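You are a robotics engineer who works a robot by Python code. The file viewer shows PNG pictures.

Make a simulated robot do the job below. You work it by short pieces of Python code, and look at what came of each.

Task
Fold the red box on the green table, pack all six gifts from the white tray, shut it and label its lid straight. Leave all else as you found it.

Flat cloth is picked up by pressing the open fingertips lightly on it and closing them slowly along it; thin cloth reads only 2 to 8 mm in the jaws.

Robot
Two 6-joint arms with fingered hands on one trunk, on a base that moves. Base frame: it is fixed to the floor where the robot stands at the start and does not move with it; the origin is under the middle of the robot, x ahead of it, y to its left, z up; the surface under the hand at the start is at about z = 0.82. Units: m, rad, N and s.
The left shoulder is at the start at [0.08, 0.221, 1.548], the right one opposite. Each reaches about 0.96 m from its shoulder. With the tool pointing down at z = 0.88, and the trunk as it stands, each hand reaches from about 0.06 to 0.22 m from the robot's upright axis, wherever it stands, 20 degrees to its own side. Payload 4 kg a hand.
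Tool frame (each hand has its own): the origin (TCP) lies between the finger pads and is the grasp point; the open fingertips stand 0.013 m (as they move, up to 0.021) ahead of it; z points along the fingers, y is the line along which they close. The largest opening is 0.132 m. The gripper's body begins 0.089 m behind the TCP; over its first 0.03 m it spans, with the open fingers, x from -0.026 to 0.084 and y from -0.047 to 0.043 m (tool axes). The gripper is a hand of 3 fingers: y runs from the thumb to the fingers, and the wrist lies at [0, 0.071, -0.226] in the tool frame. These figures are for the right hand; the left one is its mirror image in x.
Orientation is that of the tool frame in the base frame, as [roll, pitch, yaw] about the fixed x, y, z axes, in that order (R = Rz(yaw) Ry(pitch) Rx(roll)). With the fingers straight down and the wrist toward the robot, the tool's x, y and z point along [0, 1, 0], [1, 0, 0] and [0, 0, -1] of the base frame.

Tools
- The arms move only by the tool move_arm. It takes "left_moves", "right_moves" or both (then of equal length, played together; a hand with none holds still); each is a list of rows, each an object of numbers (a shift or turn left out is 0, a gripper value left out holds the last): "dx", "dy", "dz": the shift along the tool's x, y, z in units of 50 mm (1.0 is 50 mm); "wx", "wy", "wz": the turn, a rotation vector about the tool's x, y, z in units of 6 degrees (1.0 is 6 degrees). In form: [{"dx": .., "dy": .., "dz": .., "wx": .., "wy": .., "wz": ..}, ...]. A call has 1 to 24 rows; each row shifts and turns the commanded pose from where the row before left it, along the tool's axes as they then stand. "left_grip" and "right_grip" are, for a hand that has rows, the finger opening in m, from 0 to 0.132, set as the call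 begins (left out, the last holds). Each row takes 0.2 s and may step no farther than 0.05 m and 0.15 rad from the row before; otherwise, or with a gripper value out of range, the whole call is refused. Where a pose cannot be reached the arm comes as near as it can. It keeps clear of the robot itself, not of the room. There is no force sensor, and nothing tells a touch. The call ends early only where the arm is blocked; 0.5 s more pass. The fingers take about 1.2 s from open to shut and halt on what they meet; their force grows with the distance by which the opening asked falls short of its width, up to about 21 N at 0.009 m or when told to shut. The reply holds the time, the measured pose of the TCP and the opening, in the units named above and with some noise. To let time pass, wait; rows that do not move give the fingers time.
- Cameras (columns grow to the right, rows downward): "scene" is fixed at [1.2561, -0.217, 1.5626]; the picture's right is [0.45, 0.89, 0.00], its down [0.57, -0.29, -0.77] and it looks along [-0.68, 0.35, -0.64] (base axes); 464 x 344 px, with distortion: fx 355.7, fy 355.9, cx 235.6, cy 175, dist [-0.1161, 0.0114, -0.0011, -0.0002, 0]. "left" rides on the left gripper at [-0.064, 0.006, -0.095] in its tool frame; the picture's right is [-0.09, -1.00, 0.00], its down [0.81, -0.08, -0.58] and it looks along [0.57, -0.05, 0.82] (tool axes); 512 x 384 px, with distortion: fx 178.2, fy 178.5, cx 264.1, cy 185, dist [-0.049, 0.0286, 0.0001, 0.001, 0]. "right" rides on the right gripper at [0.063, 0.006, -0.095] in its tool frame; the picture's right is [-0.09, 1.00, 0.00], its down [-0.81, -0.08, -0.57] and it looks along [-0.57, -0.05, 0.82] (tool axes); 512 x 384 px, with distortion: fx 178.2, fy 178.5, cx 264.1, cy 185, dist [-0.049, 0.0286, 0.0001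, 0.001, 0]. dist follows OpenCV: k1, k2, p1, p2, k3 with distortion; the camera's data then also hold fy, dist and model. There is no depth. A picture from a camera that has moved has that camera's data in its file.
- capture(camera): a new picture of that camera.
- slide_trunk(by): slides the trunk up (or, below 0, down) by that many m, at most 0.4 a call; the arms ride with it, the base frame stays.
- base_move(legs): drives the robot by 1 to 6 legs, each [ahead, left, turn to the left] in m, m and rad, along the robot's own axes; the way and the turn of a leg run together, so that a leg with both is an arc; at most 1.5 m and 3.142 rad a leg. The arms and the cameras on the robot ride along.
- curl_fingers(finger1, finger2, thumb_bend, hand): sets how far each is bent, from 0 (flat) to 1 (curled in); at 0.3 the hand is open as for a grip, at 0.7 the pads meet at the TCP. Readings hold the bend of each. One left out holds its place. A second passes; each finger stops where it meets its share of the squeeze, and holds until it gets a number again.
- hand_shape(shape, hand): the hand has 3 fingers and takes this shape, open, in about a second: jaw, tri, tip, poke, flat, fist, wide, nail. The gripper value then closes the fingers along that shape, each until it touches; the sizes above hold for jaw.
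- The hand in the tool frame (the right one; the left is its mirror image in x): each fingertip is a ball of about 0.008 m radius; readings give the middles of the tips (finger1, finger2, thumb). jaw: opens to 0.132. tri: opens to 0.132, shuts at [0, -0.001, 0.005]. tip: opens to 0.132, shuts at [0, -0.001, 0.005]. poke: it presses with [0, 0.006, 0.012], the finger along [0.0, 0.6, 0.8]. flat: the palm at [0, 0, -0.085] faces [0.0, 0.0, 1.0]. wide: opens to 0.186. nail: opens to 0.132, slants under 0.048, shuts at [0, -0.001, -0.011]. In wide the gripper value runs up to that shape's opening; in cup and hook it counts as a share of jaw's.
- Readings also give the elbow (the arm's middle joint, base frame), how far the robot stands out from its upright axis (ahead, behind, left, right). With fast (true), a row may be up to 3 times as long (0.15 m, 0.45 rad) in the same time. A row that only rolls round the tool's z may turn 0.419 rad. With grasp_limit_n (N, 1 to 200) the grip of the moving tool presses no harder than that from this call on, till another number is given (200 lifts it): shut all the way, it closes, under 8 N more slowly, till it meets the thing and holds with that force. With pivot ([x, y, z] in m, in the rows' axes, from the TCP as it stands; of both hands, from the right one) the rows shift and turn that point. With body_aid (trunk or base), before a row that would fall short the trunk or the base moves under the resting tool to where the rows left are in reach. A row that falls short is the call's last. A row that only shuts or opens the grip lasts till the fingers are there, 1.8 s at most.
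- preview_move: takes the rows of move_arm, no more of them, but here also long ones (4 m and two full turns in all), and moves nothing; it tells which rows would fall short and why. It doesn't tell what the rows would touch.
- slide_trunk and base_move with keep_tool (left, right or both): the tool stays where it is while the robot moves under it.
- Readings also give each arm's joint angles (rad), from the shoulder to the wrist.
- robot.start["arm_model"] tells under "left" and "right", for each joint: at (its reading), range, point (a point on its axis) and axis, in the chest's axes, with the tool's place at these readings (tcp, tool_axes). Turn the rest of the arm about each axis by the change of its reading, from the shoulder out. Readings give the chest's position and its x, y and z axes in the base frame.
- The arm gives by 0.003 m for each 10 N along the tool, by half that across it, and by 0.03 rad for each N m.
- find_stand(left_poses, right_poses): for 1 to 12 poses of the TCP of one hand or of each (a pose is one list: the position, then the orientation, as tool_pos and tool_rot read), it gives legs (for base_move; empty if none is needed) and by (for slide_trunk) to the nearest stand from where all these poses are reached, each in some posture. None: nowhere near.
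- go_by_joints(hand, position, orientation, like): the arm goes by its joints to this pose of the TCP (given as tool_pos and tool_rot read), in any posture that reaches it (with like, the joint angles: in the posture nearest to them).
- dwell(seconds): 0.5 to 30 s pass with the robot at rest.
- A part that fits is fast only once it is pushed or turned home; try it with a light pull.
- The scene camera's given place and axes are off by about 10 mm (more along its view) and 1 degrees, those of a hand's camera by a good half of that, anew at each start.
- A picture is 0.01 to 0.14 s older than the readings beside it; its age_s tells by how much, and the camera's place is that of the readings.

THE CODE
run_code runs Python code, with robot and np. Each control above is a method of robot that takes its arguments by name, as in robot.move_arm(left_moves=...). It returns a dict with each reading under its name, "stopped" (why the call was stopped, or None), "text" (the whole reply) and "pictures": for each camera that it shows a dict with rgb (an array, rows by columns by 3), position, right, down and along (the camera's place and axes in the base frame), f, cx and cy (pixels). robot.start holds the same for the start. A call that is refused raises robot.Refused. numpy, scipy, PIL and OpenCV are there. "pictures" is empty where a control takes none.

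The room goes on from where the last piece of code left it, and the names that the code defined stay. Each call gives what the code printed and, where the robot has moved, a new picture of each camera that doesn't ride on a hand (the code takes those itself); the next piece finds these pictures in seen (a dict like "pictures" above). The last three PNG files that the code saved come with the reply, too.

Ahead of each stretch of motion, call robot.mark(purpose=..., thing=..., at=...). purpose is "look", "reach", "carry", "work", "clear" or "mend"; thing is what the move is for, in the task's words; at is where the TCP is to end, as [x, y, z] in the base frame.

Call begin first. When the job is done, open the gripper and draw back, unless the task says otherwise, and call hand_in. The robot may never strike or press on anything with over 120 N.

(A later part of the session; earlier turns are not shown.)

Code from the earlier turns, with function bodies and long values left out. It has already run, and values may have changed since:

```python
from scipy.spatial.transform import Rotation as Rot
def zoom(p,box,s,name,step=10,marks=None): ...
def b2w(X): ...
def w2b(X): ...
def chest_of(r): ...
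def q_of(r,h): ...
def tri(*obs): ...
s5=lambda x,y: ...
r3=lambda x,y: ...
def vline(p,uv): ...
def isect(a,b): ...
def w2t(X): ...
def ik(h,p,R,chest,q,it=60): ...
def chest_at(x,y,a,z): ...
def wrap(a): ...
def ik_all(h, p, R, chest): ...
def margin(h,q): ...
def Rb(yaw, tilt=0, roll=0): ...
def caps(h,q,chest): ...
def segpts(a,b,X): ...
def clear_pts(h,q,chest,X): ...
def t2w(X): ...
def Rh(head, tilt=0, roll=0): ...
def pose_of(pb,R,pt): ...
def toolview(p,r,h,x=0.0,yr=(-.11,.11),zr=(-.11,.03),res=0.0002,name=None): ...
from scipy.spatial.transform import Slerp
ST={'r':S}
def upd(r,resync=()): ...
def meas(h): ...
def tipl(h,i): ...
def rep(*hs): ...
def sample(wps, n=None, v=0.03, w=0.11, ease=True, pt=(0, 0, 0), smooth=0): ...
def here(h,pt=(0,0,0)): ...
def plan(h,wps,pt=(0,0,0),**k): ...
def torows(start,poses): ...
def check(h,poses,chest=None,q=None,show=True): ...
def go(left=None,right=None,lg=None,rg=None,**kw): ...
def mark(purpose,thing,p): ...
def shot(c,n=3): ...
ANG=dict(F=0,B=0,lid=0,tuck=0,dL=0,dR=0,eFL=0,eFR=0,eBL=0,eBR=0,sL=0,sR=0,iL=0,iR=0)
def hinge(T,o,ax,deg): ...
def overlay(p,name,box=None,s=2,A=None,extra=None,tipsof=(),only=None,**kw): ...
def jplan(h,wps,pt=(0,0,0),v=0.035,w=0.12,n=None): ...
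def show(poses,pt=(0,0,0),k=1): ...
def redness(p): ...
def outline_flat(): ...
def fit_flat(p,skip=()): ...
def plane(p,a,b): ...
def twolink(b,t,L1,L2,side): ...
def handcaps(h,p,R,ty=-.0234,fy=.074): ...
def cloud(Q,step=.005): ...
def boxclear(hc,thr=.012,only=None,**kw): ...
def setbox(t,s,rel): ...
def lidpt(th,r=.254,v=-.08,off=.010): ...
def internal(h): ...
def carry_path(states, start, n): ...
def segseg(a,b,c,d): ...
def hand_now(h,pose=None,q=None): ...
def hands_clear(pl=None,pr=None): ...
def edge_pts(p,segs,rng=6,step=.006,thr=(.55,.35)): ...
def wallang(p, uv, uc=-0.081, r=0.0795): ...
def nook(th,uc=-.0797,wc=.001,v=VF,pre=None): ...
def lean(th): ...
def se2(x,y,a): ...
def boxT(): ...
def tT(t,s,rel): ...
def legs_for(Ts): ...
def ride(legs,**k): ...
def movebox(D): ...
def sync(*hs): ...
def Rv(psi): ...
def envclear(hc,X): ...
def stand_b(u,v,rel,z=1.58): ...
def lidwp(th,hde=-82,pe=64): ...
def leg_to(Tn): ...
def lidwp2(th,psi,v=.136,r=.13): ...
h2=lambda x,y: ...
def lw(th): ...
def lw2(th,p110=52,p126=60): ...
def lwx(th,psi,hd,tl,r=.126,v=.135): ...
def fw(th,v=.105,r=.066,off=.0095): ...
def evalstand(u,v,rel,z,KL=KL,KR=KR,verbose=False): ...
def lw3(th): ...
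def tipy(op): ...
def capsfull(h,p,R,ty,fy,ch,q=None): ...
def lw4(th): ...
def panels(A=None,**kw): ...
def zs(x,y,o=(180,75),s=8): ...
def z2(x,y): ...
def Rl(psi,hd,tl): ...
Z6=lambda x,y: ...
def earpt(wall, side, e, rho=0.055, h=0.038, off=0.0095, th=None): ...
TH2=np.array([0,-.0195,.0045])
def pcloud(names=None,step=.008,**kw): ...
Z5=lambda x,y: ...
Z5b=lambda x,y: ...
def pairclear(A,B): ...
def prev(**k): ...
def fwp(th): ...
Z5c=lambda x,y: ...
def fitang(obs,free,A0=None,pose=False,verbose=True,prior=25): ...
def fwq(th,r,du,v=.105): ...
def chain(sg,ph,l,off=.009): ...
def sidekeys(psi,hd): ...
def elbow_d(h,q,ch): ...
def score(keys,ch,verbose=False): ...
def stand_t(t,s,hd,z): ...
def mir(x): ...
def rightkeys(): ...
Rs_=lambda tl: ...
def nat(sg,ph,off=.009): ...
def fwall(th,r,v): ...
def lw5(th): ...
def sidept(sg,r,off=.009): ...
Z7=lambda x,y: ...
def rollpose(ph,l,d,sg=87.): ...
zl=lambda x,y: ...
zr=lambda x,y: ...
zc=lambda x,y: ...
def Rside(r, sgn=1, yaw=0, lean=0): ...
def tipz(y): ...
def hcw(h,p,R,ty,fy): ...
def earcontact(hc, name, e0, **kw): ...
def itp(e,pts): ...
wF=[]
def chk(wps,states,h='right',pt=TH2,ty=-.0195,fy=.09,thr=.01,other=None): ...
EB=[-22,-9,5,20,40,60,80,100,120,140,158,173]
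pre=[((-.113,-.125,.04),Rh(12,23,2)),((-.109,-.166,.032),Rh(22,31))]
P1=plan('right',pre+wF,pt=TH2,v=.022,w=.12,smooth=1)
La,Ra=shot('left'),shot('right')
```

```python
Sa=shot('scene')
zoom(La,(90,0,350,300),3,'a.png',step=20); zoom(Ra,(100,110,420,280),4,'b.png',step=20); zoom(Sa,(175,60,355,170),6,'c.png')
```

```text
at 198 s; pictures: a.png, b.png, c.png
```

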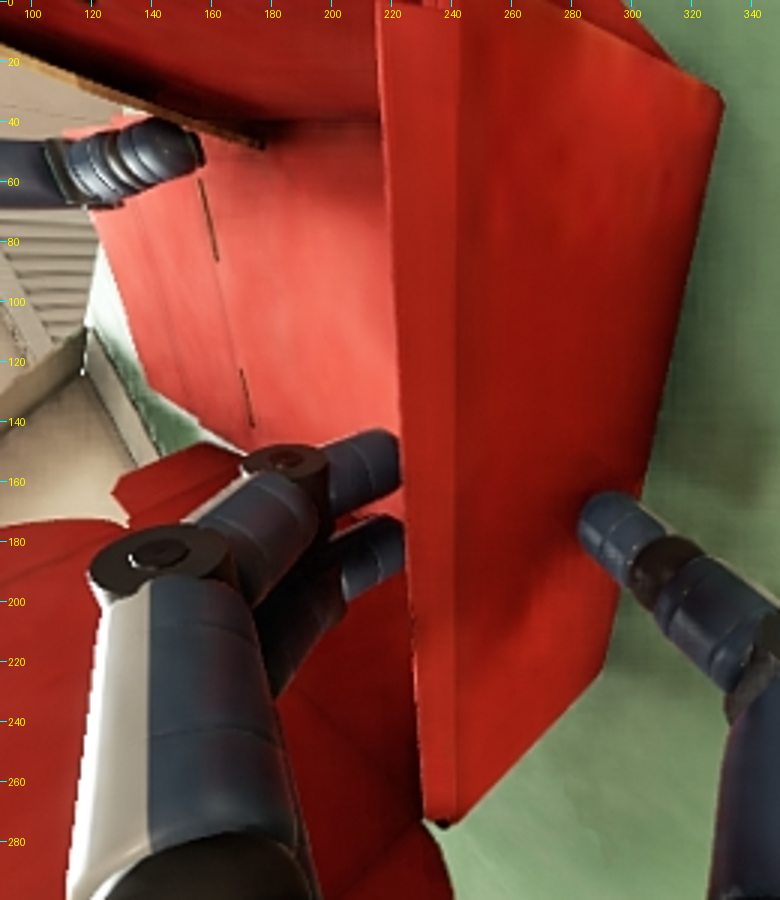

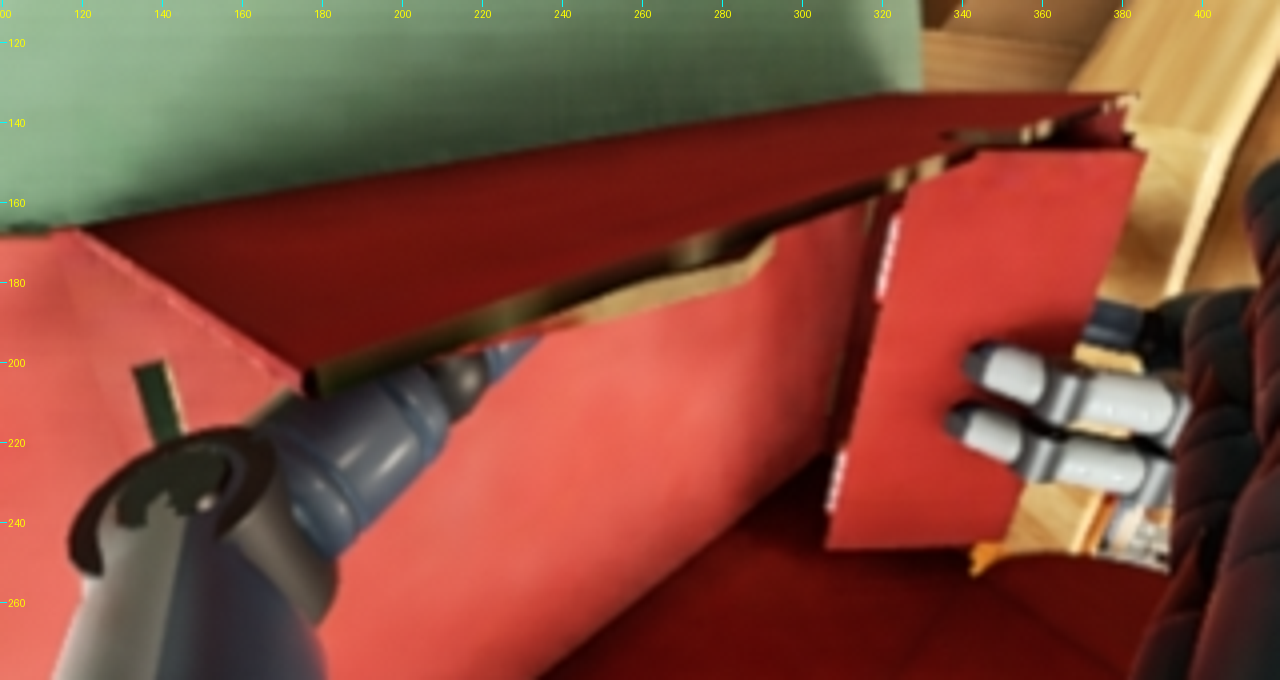

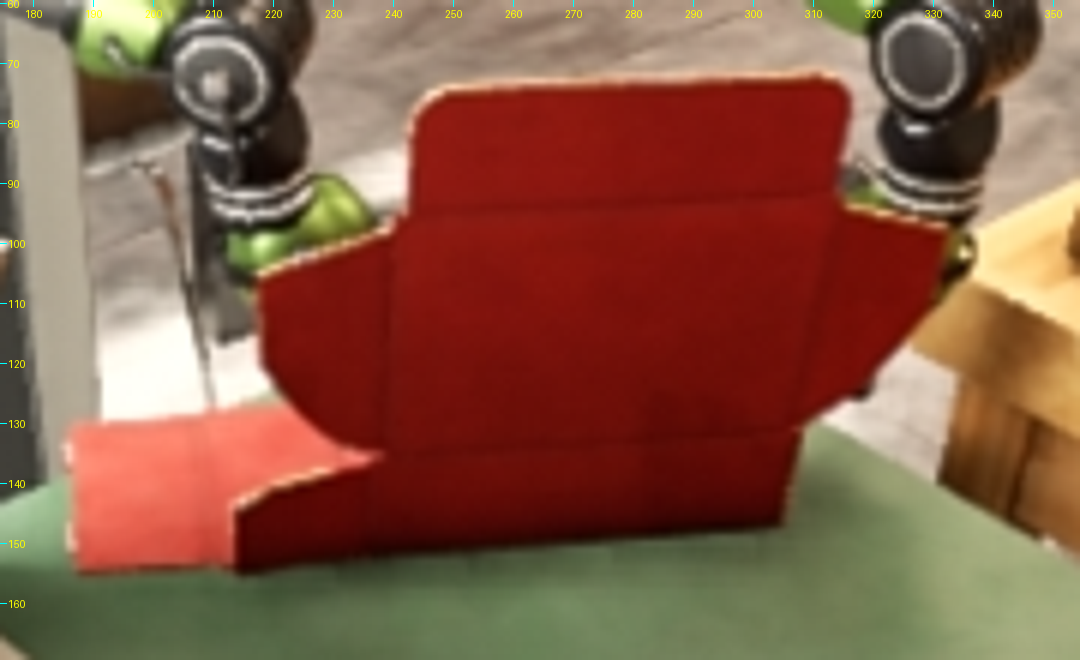

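```python
zl=lambda x,y: zs(x,y,(90,0),3); zr=lambda x,y: zs(x,y,(100,110),4)
obs=[(La,'sL',0,zl(722,95)),(La,'sL',3,zl(603,672)),(La,'sL',2,zl(458,823)),(La,'iR',10,zl(150,388)),(La,'eFR',2,zl(262,146)),
 (La,None,(-.0585,-.119,.001),zl(200,178)),(La,None,(-.0295,-.119,.001),zl(218,262)),(La,None,(.0295,-.119,.001),zl(241,368)),(La,None,(.0585,-.119,.001),zl(253,427)),(La,'eBR',3,zl(110,492)),
 (Ra,None,(-.0585,-.119,.001),zr(150,364)),(Ra,'F',0,zr(80,229)),(Ra,'F',1,zr(313,385)),(Ra,'F',3,zr(885,94)),(Ra,'iL',10,zr(826,548)),(Ra,'iL',0,zr(1145,153)),(Ra,'eFR',3,zr(750,268)),
 (Sa,'iR',1,zc(72,423)),(Sa,'iR',10,zc(77,574)),(Sa,'eBR',3,zc(234,508)),(Sa,'dR',5,zc(256,276)),(Sa,'dL',5,zc(949,226)),(Sa,'B',3,zc(783,524))]
A=fitang(obs,['F','B','eFR','eBR','sL','iL'],A0=dict(ANG,eFR=173,iL=128),pose=True); ANG.update(A); rep()
ANG['eFR']=88
LH=hand_now('left'); ch=chest_of(ST['r'])
wB=[(earpt('B','R',e,rho=.058,h=.036),Rl(itp(e,[(-22,38),(-9,36),(30,26),(90,17),(173,16)]),itp(e,[(-22,102),(60,94),(173,82)]),itp(e,[(-22,51),(173,46)]))) for e in EB]
wT=[(earpt('F','R',e,rho=.056,h=.034),Rh(itp(e,[(70,94),(173,102)]),48)) for e in(150,125,100)]+[((-.025,-.15,.045),Rl(5,94,48)),((.02,-.192,.04),Rl(20,96,49)),((.075,-.216,.033),Rl(33,98,50)),((.108,-.214,.031),Rl(38,100,51)),((.121,-.196,.031),Rl(39,101,51))]
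chk(wT,[dict(eFR=e) for e in(150,125,100,88,88,88,88,88)]); chk(wB,[dict(eFR=88,eBR=max(e,-9)) for e in EB])
```

```text
{'F': (81.3, 0.5), 'B': (79.8, 0.7), 'eFR': (170.9, 0.6), 'eBR': (-11.2, 1.5), 'sL': (86.0, 0.9), 'iL': (130.0, 2.0)} pose [-3.2  1.9 -1.1] 
 res [1.5 1.7 2.  0.6 1.5 1.8 2.3 2.  1.3 3.3 1.  0.4 0.3 0.8 2.1 2.4 3.9 0.2 0.2 0.2 0.5 0.5 1.8] cam [-0.9  0.5  2.8  0.9 -1.  -0.2 -0.   0.5  0.7]
box t,s,rel [0.4226 0.2895] -32.56
left tcp(box) [  3.4 120.8  50.3] err [ 1.7 -0.3  3.3] [ 0.1 -0.  -0.2] open 0.0441 bend [0.53, 0.53, 0.64] q [ 0.21  0.43  0.75 -0.01 -1.17 -2.31]
    tips(box) [[-9.4, 90.2, 68.5], [14.6, 89.2, 67.9], [4.2, 134.5, 33.6]] local [[-12.0, 35.5, 5.6], [12.1, 35.4, 6.3], [0.4, -21.2, 4.2]]
right tcp(box) [-72.  -62.2  54.2] err [-2.9 -0.9 -0.8] [-0.3 -0.1  0. ] open 0.1016 bend [0.13, 0.13, 0.62] q [-0.74 -0.05  1.36  0.08 -1.19 -0.58]
    tips(box) [[-97.1, -7.5, 123.9], [-73.5, -2.1, 123.3], [-69.5, -74.4, 32.2]] local [[12.0, 91.2, -3.3], [-12.2, 90.7, -3.0], [0.3, -24.6, 5.6]]
t 198.3 chest [-0.0808, 0.1645, 1.5785] base [-0.0832, 0.1651, 0.161]
[-50 -78  40] {'eFR': 150} q [-0.69 -0.05  1.37  0.08 -1.2  -0.59] st 0.157 oh 0.099 tb 0.032 [('th2', 'eFR', 1)]
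[-35 -98  42] {'eFR': 125} q [-0.63 -0.09  1.42  0.08 -1.21 -0.61] st 0.137 oh 0.114 tb 0.034 [('th2', 'eFR', 1)]
[ -30 -122   43] {'eFR': 100} q [-0.59 -0.15  1.48  0.08 -1.21 -0.61] st 0.124 oh 0.136 tb 0.035 [('th2', 'eFR', 1)]
[ -25 -150   45] {'eFR': 88} q [-0.6  -0.24  1.56 -0.01 -1.17 -0.54] st 0.133 oh 0.165 tb 0.037 []
[  20 -192   40] {'eFR': 88} q [-0.54 -0.33  1.58 -0.25 -0.96 -0.55] st 0.089 oh 0.204 tb 0.032 []
[  75 -216   33] {'eFR': 88} q [-0.42 -0.33  1.5  -0.48 -0.74 -0.56] st 0.043 oh 0.226 tb 0.025 []
[ 108 -214   31] {'eFR': 88} q [-0.34 -0.29  1.43 -0.54 -0.63 -0.61] st 0.023 oh 0.227 tb 0.023 [('th2', 'eBR', 8)]
[ 121 -196   31] {'eFR': 88} q [-0.35 -0.23  1.39 -0.57 -0.64 -0.6 ] st 0.031 oh 0.211 tb 0.023 []
[ 117 -172   31] {'eFR': 88, 'eBR': -9} q [-0.41 -0.19  1.36 -0.56 -0.69 -0.58] st 0.052 oh 0.188 tb 0.023 []
[ 106 -178   33] {'eFR': 88, 'eBR': -9} q [-0.42 -0.22  1.4  -0.52 -0.73 -0.58] st 0.053 oh 0.192 tb 0.025 [('th2', 'eBR', -1)]
[  92 -181   36] {'eFR': 88, 'eBR': 5} q [-0.43 -0.24  1.45 -0.44 -0.78 -0.6 ] st 0.057 oh 0.194 tb 0.027 [('th2', 'eBR', 1)]
[  77 -180   38] {'eFR': 88, 'eBR': 20} q [-0.46 -0.25  1.48 -0.37 -0.84 -0.6 ] st 0.066 oh 0.193 tb 0.03 [('th2', 'eBR', 1)]
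[  58 -173   42] {'eFR': 88, 'eBR': 40} q [-0.5  -0.26  1.51 -0.32 -0.91 -0.56] st 0.081 oh 0.186 tb 0.033 [('th2', 'eBR', 1)]
[  43 -159   44] {'eFR': 88, 'eBR': 60} q [-0.56 -0.24  1.52 -0.28 -0.98 -0.48] st 0.099 oh 0.173 tb 0.036 [('th2', 'eBR', 1)]
[  33 -141   46] {'eFR': 88, 'eBR': 80} q [-0.61 -0.21  1.51 -0.25 -1.04 -0.42] st 0.117 oh 0.156 tb 0.038 [('th2', 'eBR', 1)]
[  30 -121   47] {'eFR': 88, 'eBR': 100} q [-0.64 -0.16  1.47 -0.24 -1.07 -0.35] st 0.136 oh 0.136 tb 0.038 [('th2', 'eBR', 1)]
[  33 -101   46] {'eFR': 88, 'eBR': 120} q [-0.67 -0.11  1.42 -0.25 -1.09 -0.28] st 0.15 oh 0.115 tb 0.038 [('th2', 'eBR', 1)]
[ 44 -84  44] {'eFR': 88, 'eBR': 140} q [-0.67 -0.05  1.35 -0.25 -1.09 -0.24] st 0.154 oh 0.095 tb 0.036 [('th2', 'eBR', 1)]
[ 57 -72  42] {'eFR': 88, 'eBR': 158} q [-0.66  0.    1.29 -0.25 -1.08 -0.22] st 0.153 oh 0.083 tb 0.033 [('cam', 'eFR', 9), ('th2', 'eBR', 1)]
[ 71 -66  39] {'eFR': 88, 'eBR': 173} q [-0.64  0.04  1.24 -0.25 -1.07 -0.21] st 0.149 oh 0.08 tb 0.031 [('th2', 'B', 8), ('th2', 'eBR', 1)]
at 198 s; pictures: none, as the robot has not moved
```

```python
TH3=np.array([0,-.021,.0042])
wT[5]=((.075,-.218,.033),wT[5][1]); wT[6]=((.110,-.216,.031),wT[6][1]); wT[7]=((.123,-.197,.031),wT[7][1])
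mark('reach','back right ear of the red box',pose_of(*wB[0],TH3)[0])
P1=plan('right',wT+[((.116,-.178,.032),wB[0][1])],pt=TH3,v=.024,w=.12,smooth=0); show(P1,TH3); check('right',P1); print(len(P1))
go(right=P1); rep()
La,Ra=shot('left'),shot('right')
overlay(La,'a.png',s=2,tipsof=('left','right')); overlay(Ra,'b.png',s=2,tipsof=('right',)); overlay(shot('scene'),'c.png',box=(150,20,400,220),s=4,tipsof=('right',))
```

```text
[[-57, -76, 39], [-43, -88, 41], [-33, -109, 43], [-28, -132, 44], [-21, -154, 45], [-4, -170, 43], [13, -186, 41], [33, -198, 38], [54, -208, 36], [76, -218, 33], [99, -217, 32], [117, -206, 31], [120, -188, 31], [116, -178, 32]]
right 14 rows: ik err 0.0000 margin 0.79 max step 0.09 stand clear 0.018 (row 11) min|q6| 0.64 end q [-0.41 -0.21  1.38 -0.56 -0.7  -0.59]
14
left tcp(box) [  3.5 120.7  50.4] err [ 1.7 -0.4  3.4] [ 0.1 -0.  -0.2] open 0.0438 bend [0.53, 0.53, 0.64] q [ 0.21  0.44  0.74 -0.01 -1.17 -2.31]
    tips(box) [[-9.4, 90.1, 68.6], [14.7, 89.1, 68.0], [4.2, 134.4, 33.7]] local [[-12.0, 35.5, 5.6], [12.1, 35.4, 6.3], [0.4, -21.2, 4.2]]
right tcp(box) [ 101.3 -167.7   45.8] err [-1.4  0.6  0.1] [-0.   0.2  0. ] open 0.0931 bend [0.13, 0.13, 0.63] q [-0.42 -0.21  1.38 -0.56 -0.7  -0.58]
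    tips(box) [[38.2, -116.5, 89.2], [57.3, -111.6, 103.3], [110.6, -176.1, 36.1]] local [[12.0, 91.2, -3.3], [-12.2, 90.7, -3.0], [0.4, -15.8, 1.8]]
t 202.1 chest [-0.0811, 0.1642, 1.5784] base [-0.0832, 0.1651, 0.161]
at 202 s; pictures: scene, a.png, b.png, c.png
```

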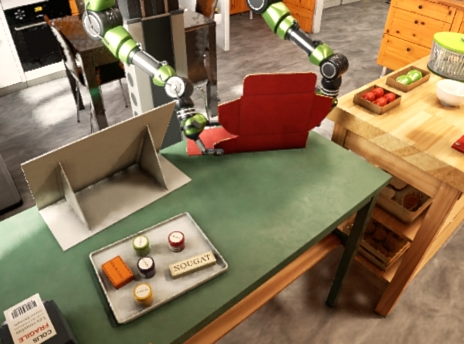

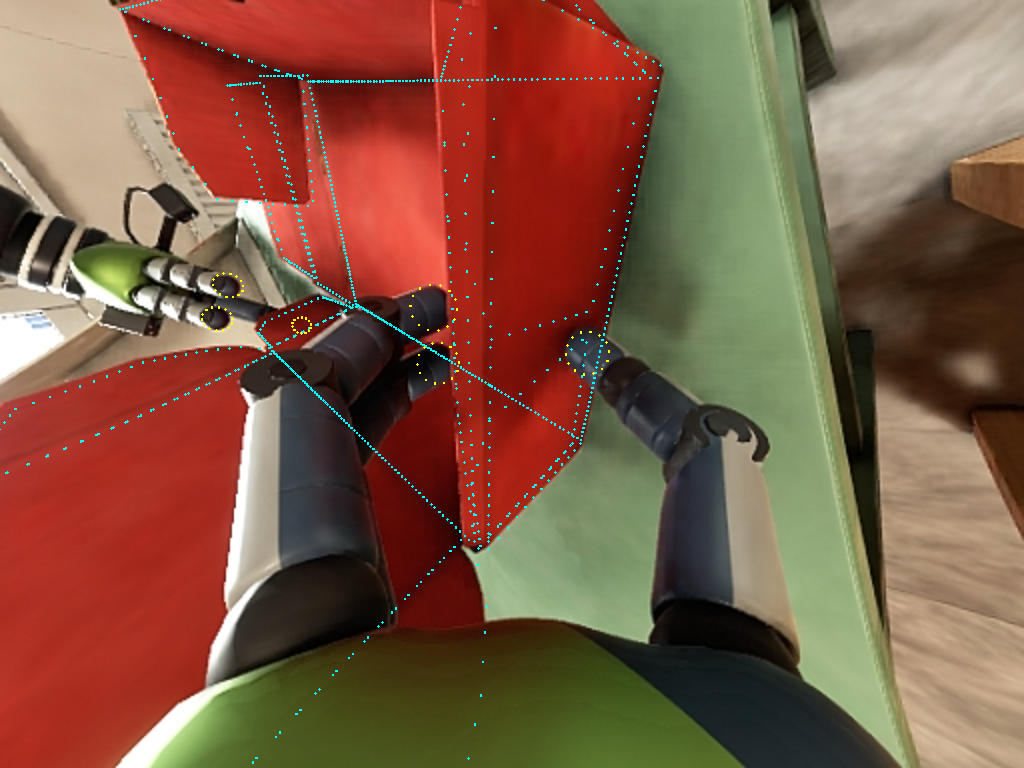

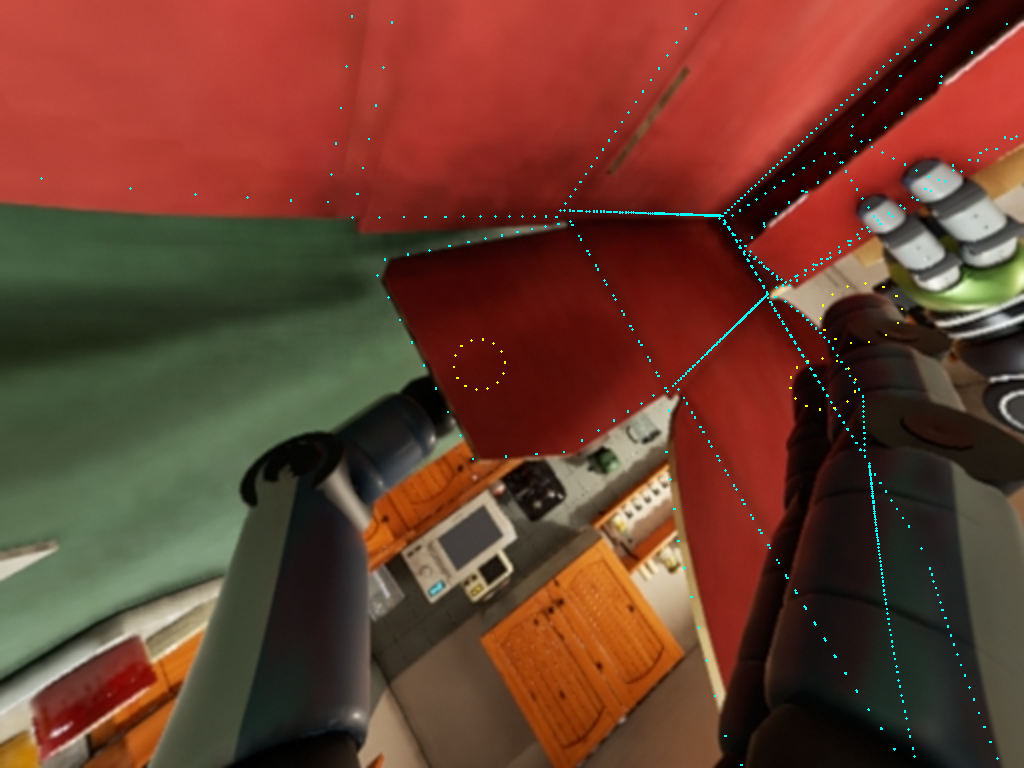

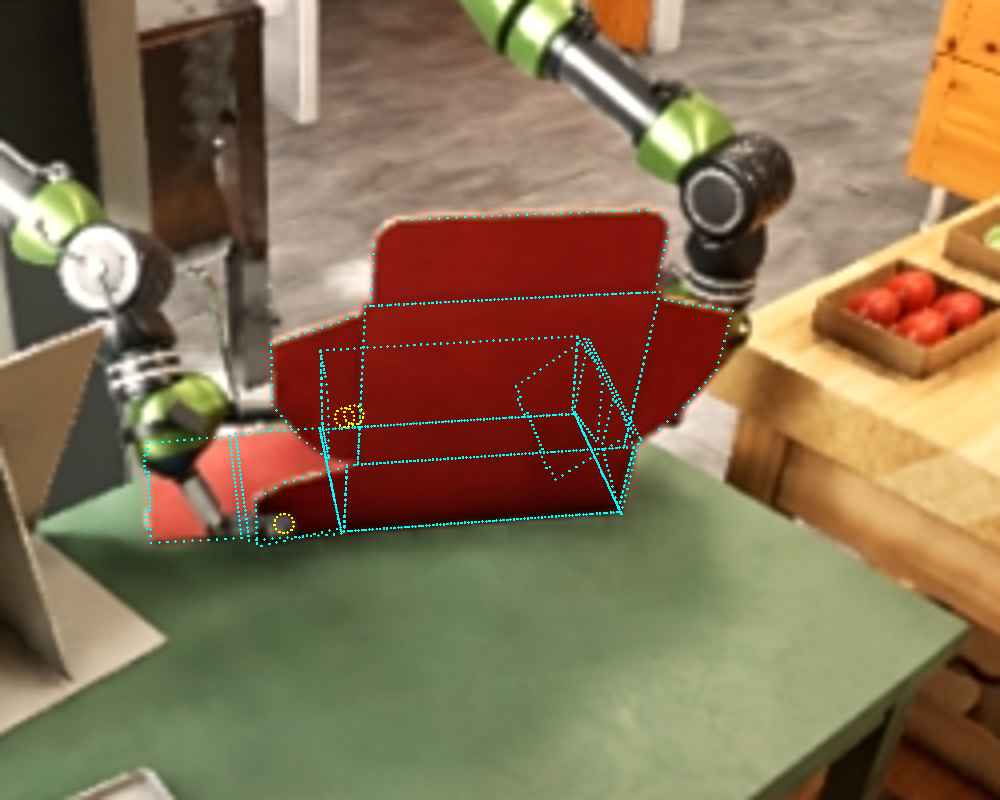

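```python
mark('work','back right ear of the red box',pose_of(*wB[-1],TH3)[0])
P1=plan('right',wB[1:],pt=TH3,v=.019,w=.12,smooth=0); show(P1,TH3); check('right',P1); print(len(P1))
go(right=P1); rep()
La,Ra,Sa=shot('left'),shot('right'),shot('scene')
overlay(La,'a.png',s=2,tipsof=('left','right'),eBR=173); overlay(Ra,'b.png',s=2,tipsof=('right',),eBR=173); overlay(Sa,'c.png',box=(150,20,400,220),s=4,eBR=173)
```

```text
[[108, -178, 33], [92, -180, 36], [74, -179, 39], [57, -172, 42], [44, -160, 44], [34, -144, 46], [30, -126, 47], [32, -108, 46], [39, -91, 45], [51, -77, 43], [64, -69, 41], [71, -66, 39]]
right 12 rows: ik err 0.0000 margin 0.90 max step 0.08 stand clear 0.041 (row 0) min|q6| 0.72 end q [-0.64  0.04  1.24 -0.25 -1.08 -0.21]
12
left tcp(box) [  3.8 120.7  50. ] err [ 2.1 -0.4  3. ] [ 0.1 -0.   0.1] open 0.0429 bend [0.53, 0.53, 0.64] q [ 0.21  0.43  0.74 -0.01 -1.17 -2.31]
    tips(box) [[-8.9, 90.0, 68.2], [15.1, 89.3, 68.1], [4.5, 134.5, 33.3]] local [[-12.0, 35.5, 5.6], [12.1, 35.6, 5.8], [0.4, -21.2, 4.2]]
right tcp(box) [ 67.4 -53.9  56.7] err [-0.3  0.2 -0.4] [-0.1  0.3 -0.1] open 0.0926 bend [0.13, 0.13, 0.64] q [-0.65  0.04  1.25 -0.25 -1.08 -0.2 ]
    tips(box) [[45.9, 8.3, 121.0], [69.1, 4.8, 126.9], [69.1, -63.5, 44.1]] local [[12.0, 91.2, -3.3], [-12.2, 90.7, -3.0], [0.4, -15.8, 1.8]]
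t 205.0 chest [-0.0805, 0.1647, 1.5785] base [-0.0832, 0.1651, 0.161]
at 205 s; pictures: scene, a.png, b.png, c.png
```

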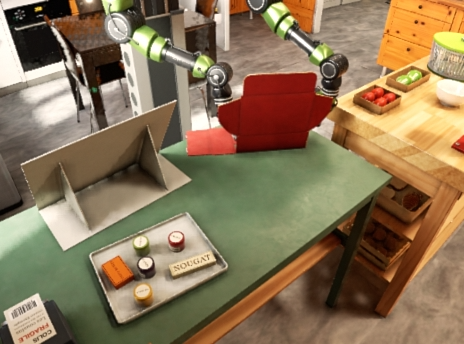

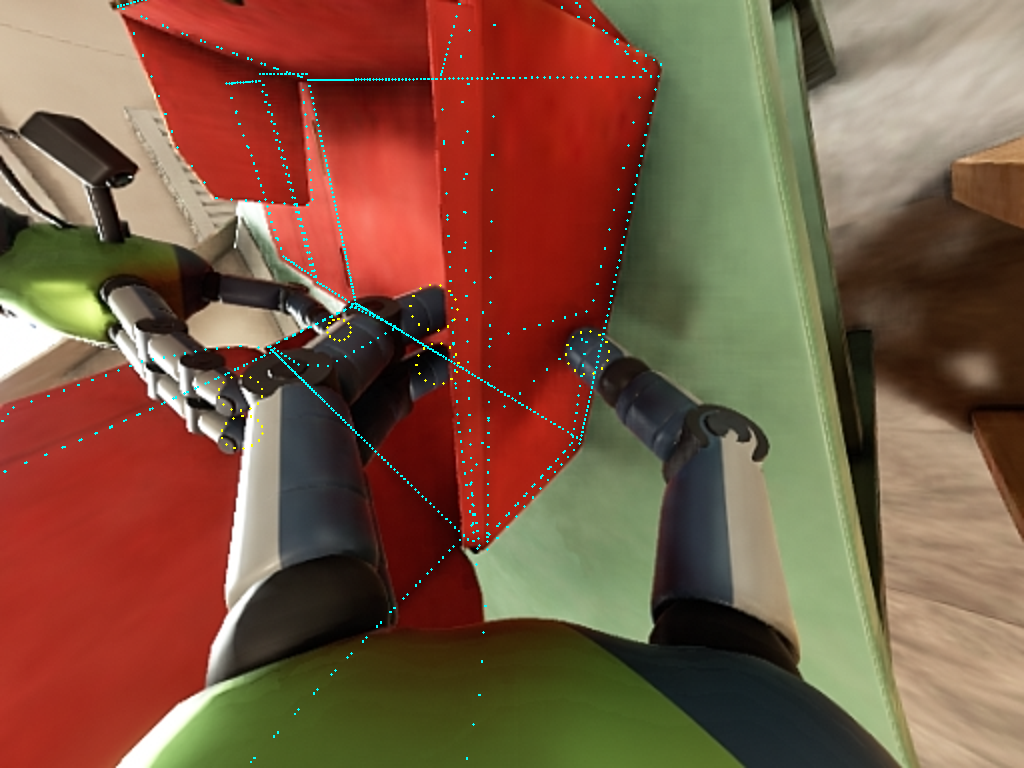

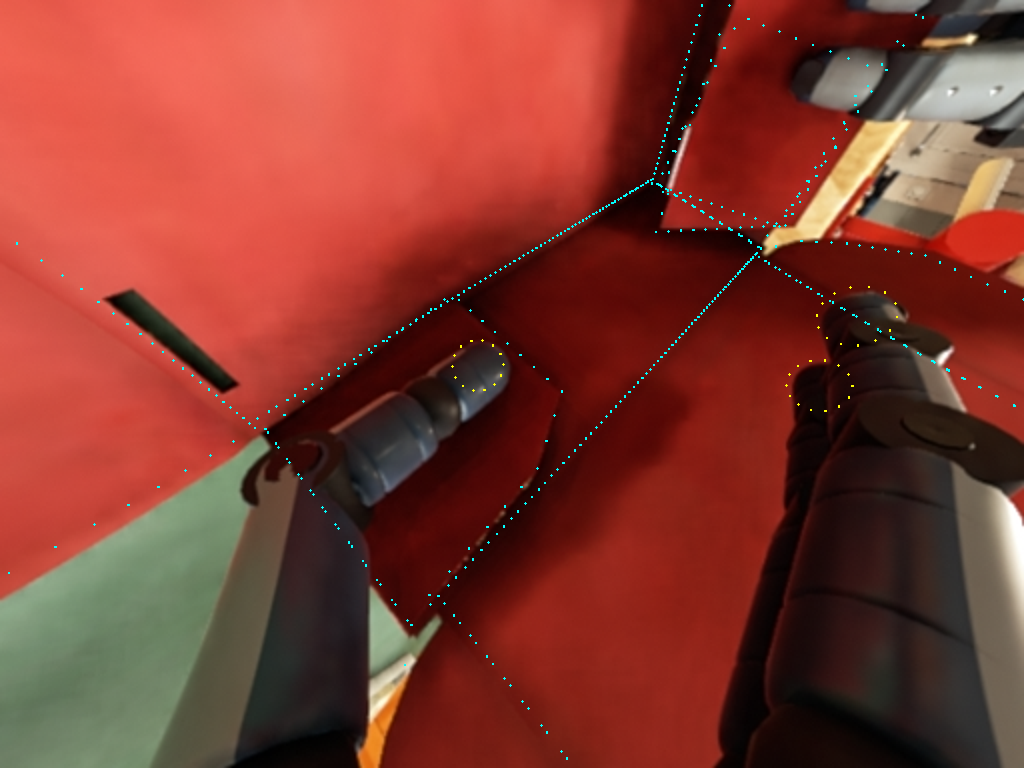

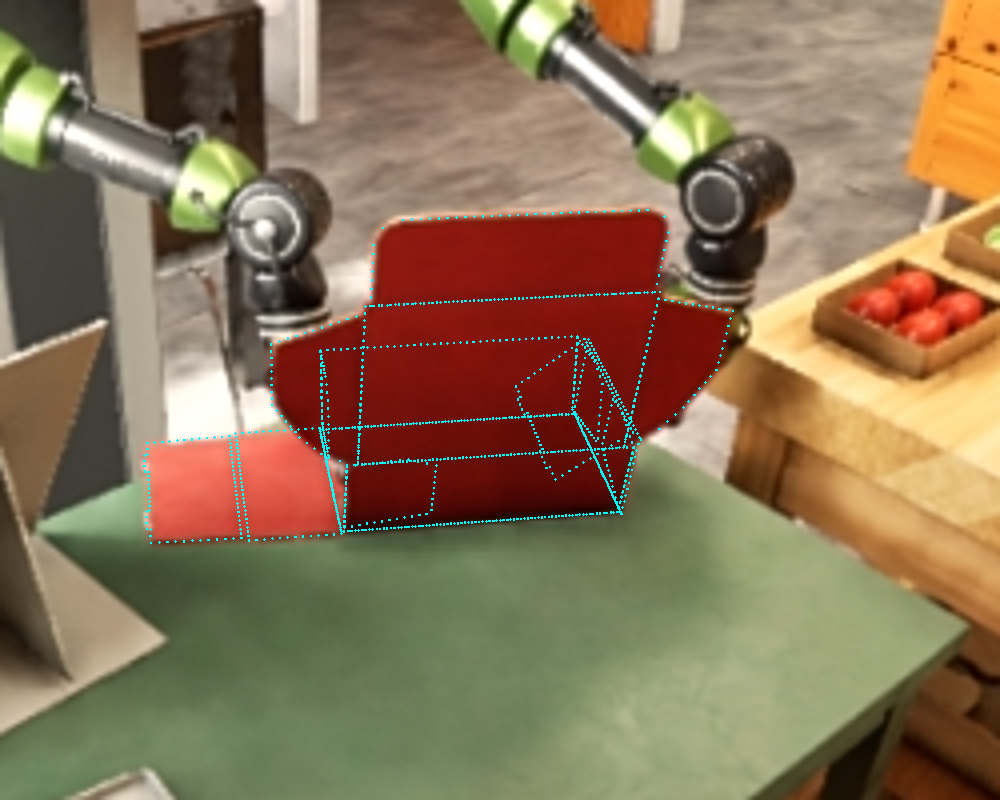

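```python
im=Ra['rgb'].astype(float); g=(np.clip(im/255,0,1)**.55*255).astype(np.uint8); Rg=dict(Ra,rgb=g)
zoom(Rg,(40,60,400,340),3,'b.png',step=20); zoom(La,(40,0,350,300),3,'a.png',step=20); zoom(Sa,(175,60,355,170),6,'c.png')
```

```text
at 205 s; pictures: b.png, a.png, c.png
```

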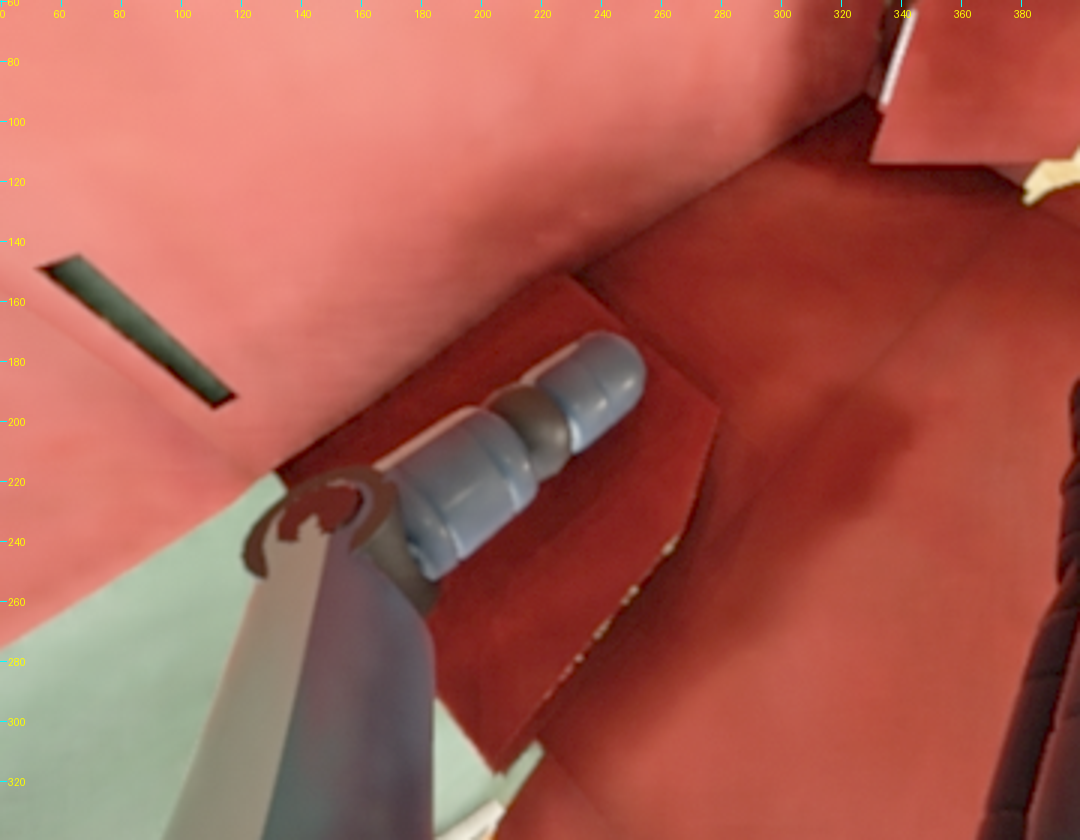

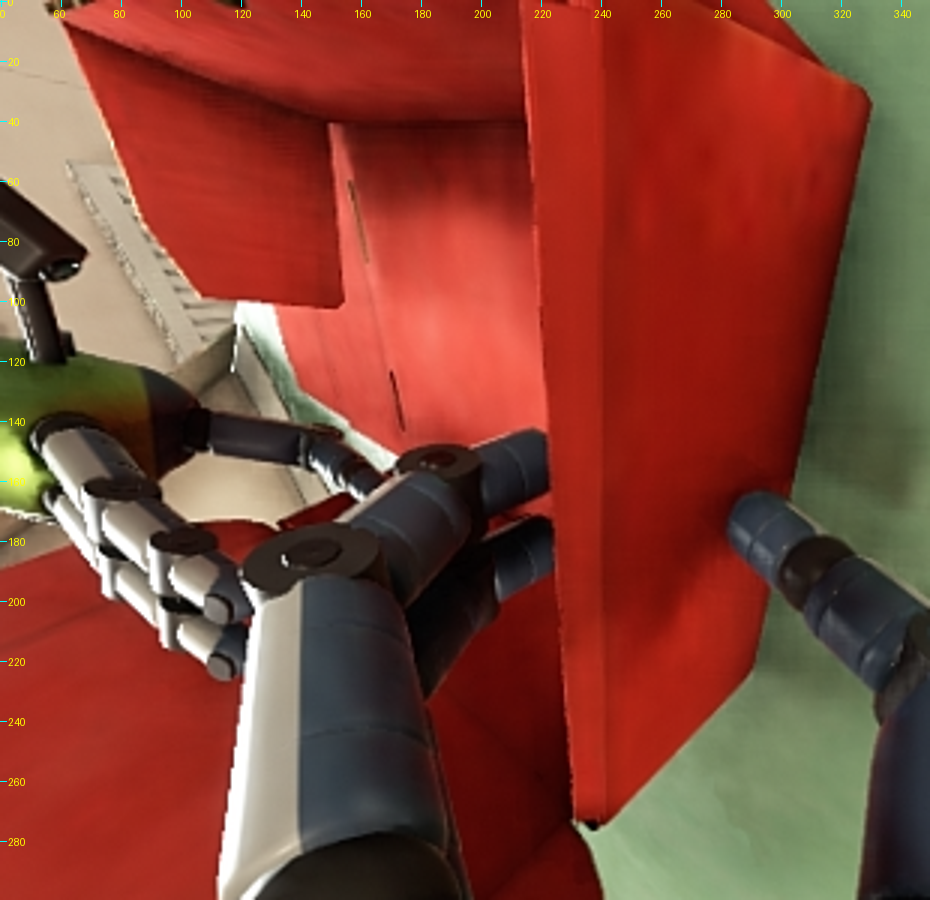

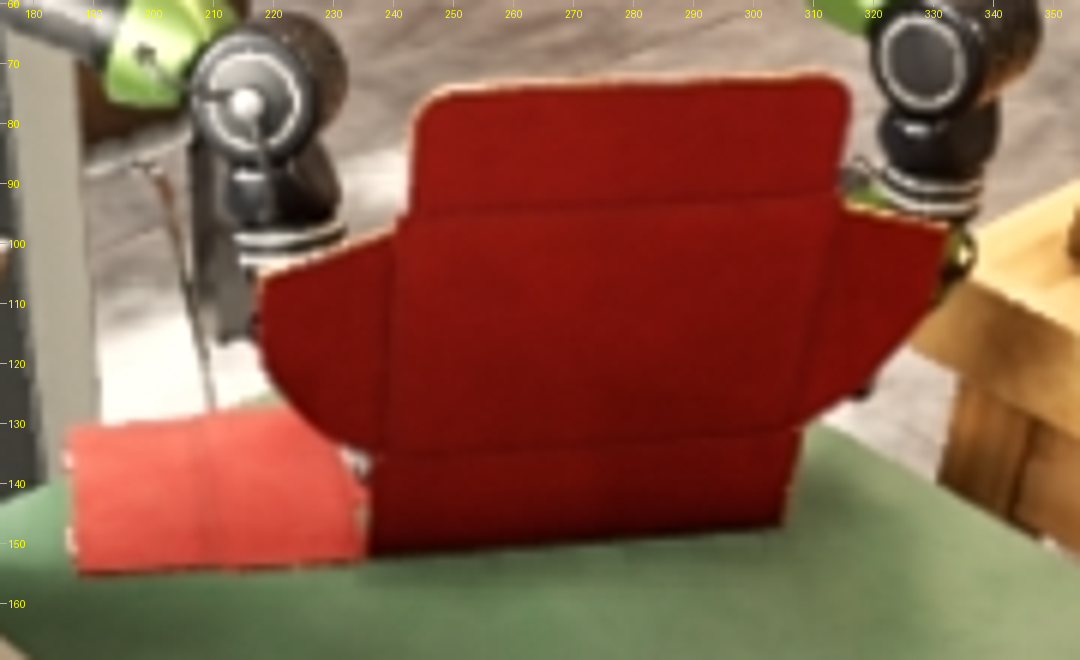

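```python
zl=lambda x,y: zs(x,y,(40,0),3); zr=lambda x,y: zs(x,y,(40,60),3)
obs=[(La,'sL',0,zl(869,95)),(La,'sL',3,zl(754,671)),(La,'sL',2,zl(606,824)),(La,'iR',10,zl(299,389)),(La,'eFR',2,zl(336,308)),(La,'eFR',3,zl(198,297)),(La,'eFR',5,zl(65,20)),
 (La,None,(-.0585,-.119,.001),zl(350,180)),(La,None,(-.0295,-.119,.001),zl(368,263)),(La,None,(.0295,-.119,.001),zl(392,370)),(La,None,(.0585,-.119,.001),zl(403,430)),
 (Ra,None,(.0585,-.119,.001),zr(226,402)),(Ra,None,(.0295,-.119,.001),zr(58,260)),(Ra,'eBR',3,zr(719,408)),(Ra,'eBR',2,zr(570,276)),(Ra,'eBR',5,zr(499,775)),(Ra,'iL',10,zr(870,162)),(Ra,'B',3,zr(864,93)),(Ra,'B',2,zr(1027,205)),
 (Sa,'iR',1,zc(72,426)),(Sa,'iR',10,zc(78,575)),(Sa,'dR',5,zc(257,277)),(Sa,'dL',5,zc(949,226)),(Sa,'B',3,zc(783,524))]
A=fitang(obs,['F','B','eFR','eBR','sL','iL'],A0=dict(ANG,eBR=173),pose=True); ANG.update(A); rep()
LH=hand_now('left'); ch=chest_of(ST['r'])
for r in(45,50,55,60):
  for w in(.035,.045):
    R=Rside(r,-1); p,_=pose_of((0,-.108,w),R,(0,0,-.004)); hc=hcw('right',p,R,-.0905,.0905); sol=ik_all('right',p,R,ch)
    print(r,w,boxclear(hc,.012,F=90,B=90,eFR=88,eBR=88),[np.round(q,2).tolist() for q in sol])
```

```text
{'F': (82.3, 0.7), 'B': (79.3, 0.6), 'eFR': (83.0, 2.5), 'eBR': (171.5, 1.2), 'sL': (86.1, 0.8), 'iL': (133.1, 1.7)} pose [-0.  -0.5  0.2] 
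 res [0.6 1.9 1.2 1.2 0.5 0.5 1.3 2.2 2.4 1.9 1.9 4.1 1.2 3.4 0.6 0.8 1.6 0.6 1.9 0.5 0.3 0.5 0.7 1.7] cam [ 0.3  0.4  1.8 -0.1 -1.3  3.2 -0.2  0.9  0.7]
box t,s,rel [0.4224 0.2891] -32.37
left tcp(box) [  4.2 121.2  50. ] err [ 2.1 -0.4  3. ] [ 0.1 -0.   0.1] open 0.0429 bend [0.53, 0.53, 0.64] q [ 0.21  0.43  0.74 -0.01 -1.17 -2.31]
    tips(box) [[-8.6, 90.5, 68.2], [15.5, 89.7, 68.1], [4.9, 134.9, 33.3]] local [[-12.0, 35.5, 5.6], [12.1, 35.6, 5.8], [0.4, -21.2, 4.2]]
right tcp(box) [ 67.3 -53.7  56.7] err [-0.3  0.2 -0.4] [-0.1  0.3 -0.1] open 0.0926 bend [0.13, 0.13, 0.64] q [-0.65  0.04  1.25 -0.25 -1.08 -0.2 ]
    tips(box) [[45.9, 8.7, 121.0], [69.1, 5.0, 126.9], [69.0, -63.2, 44.1]] local [[12.0, 91.2, -3.3], [-12.2, 90.7, -3.0], [0.4, -15.8, 1.8]]
t 205.0 chest [-0.0805, 0.1647, 1.5785] base [-0.0832, 0.1651, 0.161]
45 0.035 [('f0b', 'F', -6), ('f1a', 'F', 7), ('f1b', 'F', -7), ('f0a', 'eFR', 10), ('f0b', 'eFR', -6), ('f1a', 'eFR', -7), ('f1b', 'eFR', -7), ('th2', 'B', -7), ('th1', 'eBR', 3), ('th2', 'eBR', -7)] [[-0.71, -0.19, 1.28, 1.9, 0.45, 2.5], [-0.71, -0.19, 1.28, -1.24, -0.45, -0.64]]
45 0.045 [('f0b', 'F', -6), ('f1a', 'F', 7), ('f1b', 'F', -7), ('f0a', 'eFR', 10), ('f0b', 'eFR', -6), ('f1a', 'eFR', -5), ('f1b', 'eFR', -7), ('th2', 'B', -7), ('th1', 'eBR', 3), ('th2', 'eBR', -7), ('th1', 'dR', 11)] [[-0.71, -0.2, 1.32, 1.96, 0.46, 2.43], [-0.71, -0.2, 1.32, -1.18, -0.46, -0.71]]
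50 0.035 [('f0b', 'F', -6), ('f1a', 'F', 8), ('f1b', 'F', -6), ('f0a', 'eFR', 12), ('f0b', 'eFR', -6), ('f1a', 'eFR', -4), ('f1b', 'eFR', -7), ('th2', 'B', -6), ('th1', 'eBR', 6), ('th2', 'eBR', -6)] [[-0.69, -0.19, 1.23, 1.64, 0.39, 2.81], [-0.69, -0.19, 1.23, -1.5, -0.39, -0.34]]
50 0.045 [('f0b', 'F', -6), ('f1a', 'F', 9), ('f1b', 'F', -6), ('f0a', 'eFR', 12), ('f0b', 'eFR', -6), ('f1a', 'eFR', -3), ('f1b', 'eFR', -7), ('th2', 'B', -6), ('th1', 'eBR', 6), ('th2', 'eBR', -6)] [[-0.69, -0.21, 1.28, 1.72, 0.4, 2.72], [-0.69, -0.21, 1.28, -1.42, -0.4, -0.42]]
55 0.035 [('f0b', 'F', -6), ('f1a', 'F', 10), ('f1b', 'F', -7), ('f0b', 'eFR', -6), ('f1a', 'eFR', -1), ('f1b', 'eFR', -7), ('th2', 'B', -7), ('th1', 'eBR', 8), ('th2', 'eBR', -6)] [[-0.68, -0.19, 1.17, 1.31, 0.37, -3.1], [-0.68, -0.19, 1.17, -1.83, -0.37, 0.04]]
55 0.045 [('f0b', 'F', -6), ('f1a', 'F', 10), ('f1b', 'F', -7), ('f0b', 'eFR', -6), ('f1a', 'eFR', -1), ('f1b', 'eFR', -7), ('th2', 'B', -7), ('th1', 'eBR', 8), ('th2', 'eBR', -7)] [[-0.68, -0.21, 1.22, 1.4, 0.36, 3.09], [-0.68, -0.21, 1.22, -1.75, -0.36, -0.05]]
60 0.035 [('f0b', 'F', -6), ('f1a', 'F', 12), ('f1b', 'F', -8), ('f0b', 'eFR', -6), ('f1a', 'eFR', 2), ('f1b', 'eFR', -7), ('th2', 'B', -7), ('th1', 'eBR', 10), ('th2', 'eBR', -7), ('cam', 'iR', 7)] [[-0.66, -0.18, 1.1, 0.97, 0.4, -2.72], [-0.66, -0.18, 1.1, -2.17, -0.4, 0.43]]
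60 0.045 [('f0b', 'F', -6), ('f1a', 'F', 12), ('f1b', 'F', -8), ('f0b', 'eFR', -6), ('f1a', 'eFR', 2), ('f1b', 'eFR', -7), ('th2', 'B', -7), ('th1', 'eBR', 10), ('th2', 'eBR', -7)] [[-0.66, -0.2, 1.15, 1.04, 0.38, -2.8], [-0.66, -0.2, 1.15, -2.1, -0.38, 0.34]]
at 205 s; pictures: none, as the robot has not moved
```

```python
ANG.update(eBR=86,eFR=85)
RS=Rside(48,-1,yaw=2.5); THn=np.array([0,-.017,.002])
def tcpw(pb,R,pt): p,_=pose_of(pb,R,pt); return (w2b(p),R)
wo=[tcpw(earpt('B','R',e,rho=.058,h=.036),Rl(itp(e,[(90,12),(173,16)]),itp(e,[(90,98),(173,82)]),47),THn) for e in(150,125,100)]
Ra_=wo[-1][1]; sl=Slerp([0,1],Rot.from_matrix([Ra_,RS]))
wo+=[((.018,-.145,.064),sl(.22).as_matrix()),((.008,-.162,.068),sl(.5).as_matrix()),((.002,-.165,.062),sl(.78).as_matrix()),((0,-.157,.05),RS)]
P1=plan('right',wo,v=.026,w=.14,smooth=1); check('right',P1); print(len(P1))
for i,(p,R) in enumerate(P1):
    hc=hcw('right',p,R,-.017,.091); print(i,np.round(w2b(p)*1000),boxclear(hc,.012))
p,R=P1[-1]; print('wide',boxclear(hcw('right',p,R,-.102,.102),.02),boxclear(hcw('right',p,R,-.06,.102),.02))
prev(right=P1)
```

```text
right 15 rows: ik err 0.0000 margin 0.80 max step 0.18 stand clear 0.089 (row 12) min|q6| 0.27 end q [-0.57 -0.33  1.42 -1.28 -0.27 -0.67]
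15
0 [ 57. -62.  57.] [('cam', 'eFR', 10), ('th1', 'eBR', -11), ('th2', 'eBR', -3)]
1 [ 44. -75.  58.] [('th1', 'eBR', -4), ('th2', 'eBR', -8)]
2 [ 32. -93.  60.] [('th2', 'eBR', -6)]
3 [  26. -113.   61.] [('th2', 'eBR', -6)]
4 [  22. -129.   62.] [('th2', 'eBR', 2)]
5 [  18. -142.   64.] []
6 [  15. -150.   65.] []
7 [  12. -156.   67.] []
8 [   8. -161.   67.] []
9 [   6. -163.   66.] []
10 [   4. -164.   64.] []
11 [   2. -164.   61.] []
12 [   1. -162.   57.] []
13 [   0. -159.   53.] []
14 [   0. -157.   50.] []
wide [] [('th2', 'eBR', 19)]
every row is in reach
right
at 205 s; pictures: scene
```

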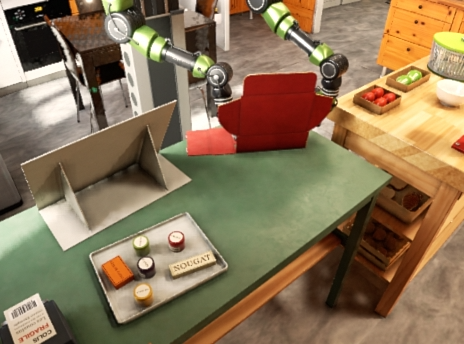

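```python
mark('reach','front and back walls of the red box',b2w((0,-.115,.04)))
go(right=P1); upd(robot.hand_shape(shape='wide',hand='right')); rep()
La,Ra,Sa=shot('left'),shot('right'),shot('scene')
overlay(La,'a.png',s=2,tipsof=('left','right')); overlay(Ra,'b.png',s=2,tipsof=('right',)); overlay(Sa,'c.png',box=(150,20,400,220),s=4,tipsof=('right',))
```

```text
left tcp(box) [  4.2 121.1  50.1] err [ 2.1 -0.5  3.1] [0.1 0.1 0. ] open 0.0427 bend [0.53, 0.54, 0.64] q [ 0.21  0.44  0.74 -0.01 -1.17 -2.3 ]
    tips(box) [[-8.8, 91.3, 67.3], [15.5, 89.6, 68.2], [5.0, 134.8, 33.4]] local [[-12.2, 34.2, 5.9], [12.1, 35.6, 5.8], [0.4, -21.2, 4.2]]
right tcp(box) [   1.  -156.6   50.5] err [1.  0.4 0.5] [ 0.  -0.  -0.3] open 0.1827 bend [0.03, 0.03, 0.25] q [-0.57 -0.34  1.43 -1.31 -0.27 -0.64]
    tips(box) [[-99.1, -176.9, 49.7], [-100.6, -161.6, 67.5], [100.2, -161.1, 57.3]] local [[11.5, 100.8, -11.6], [-12.0, 101.7, -12.1], [0.5, -98.9, -10.7]]
t 209.5 chest [-0.081, 0.1641, 1.5784] base [-0.0832, 0.1651, 0.161]
at 210 s; pictures: scene, a.png, b.png, c.png
```

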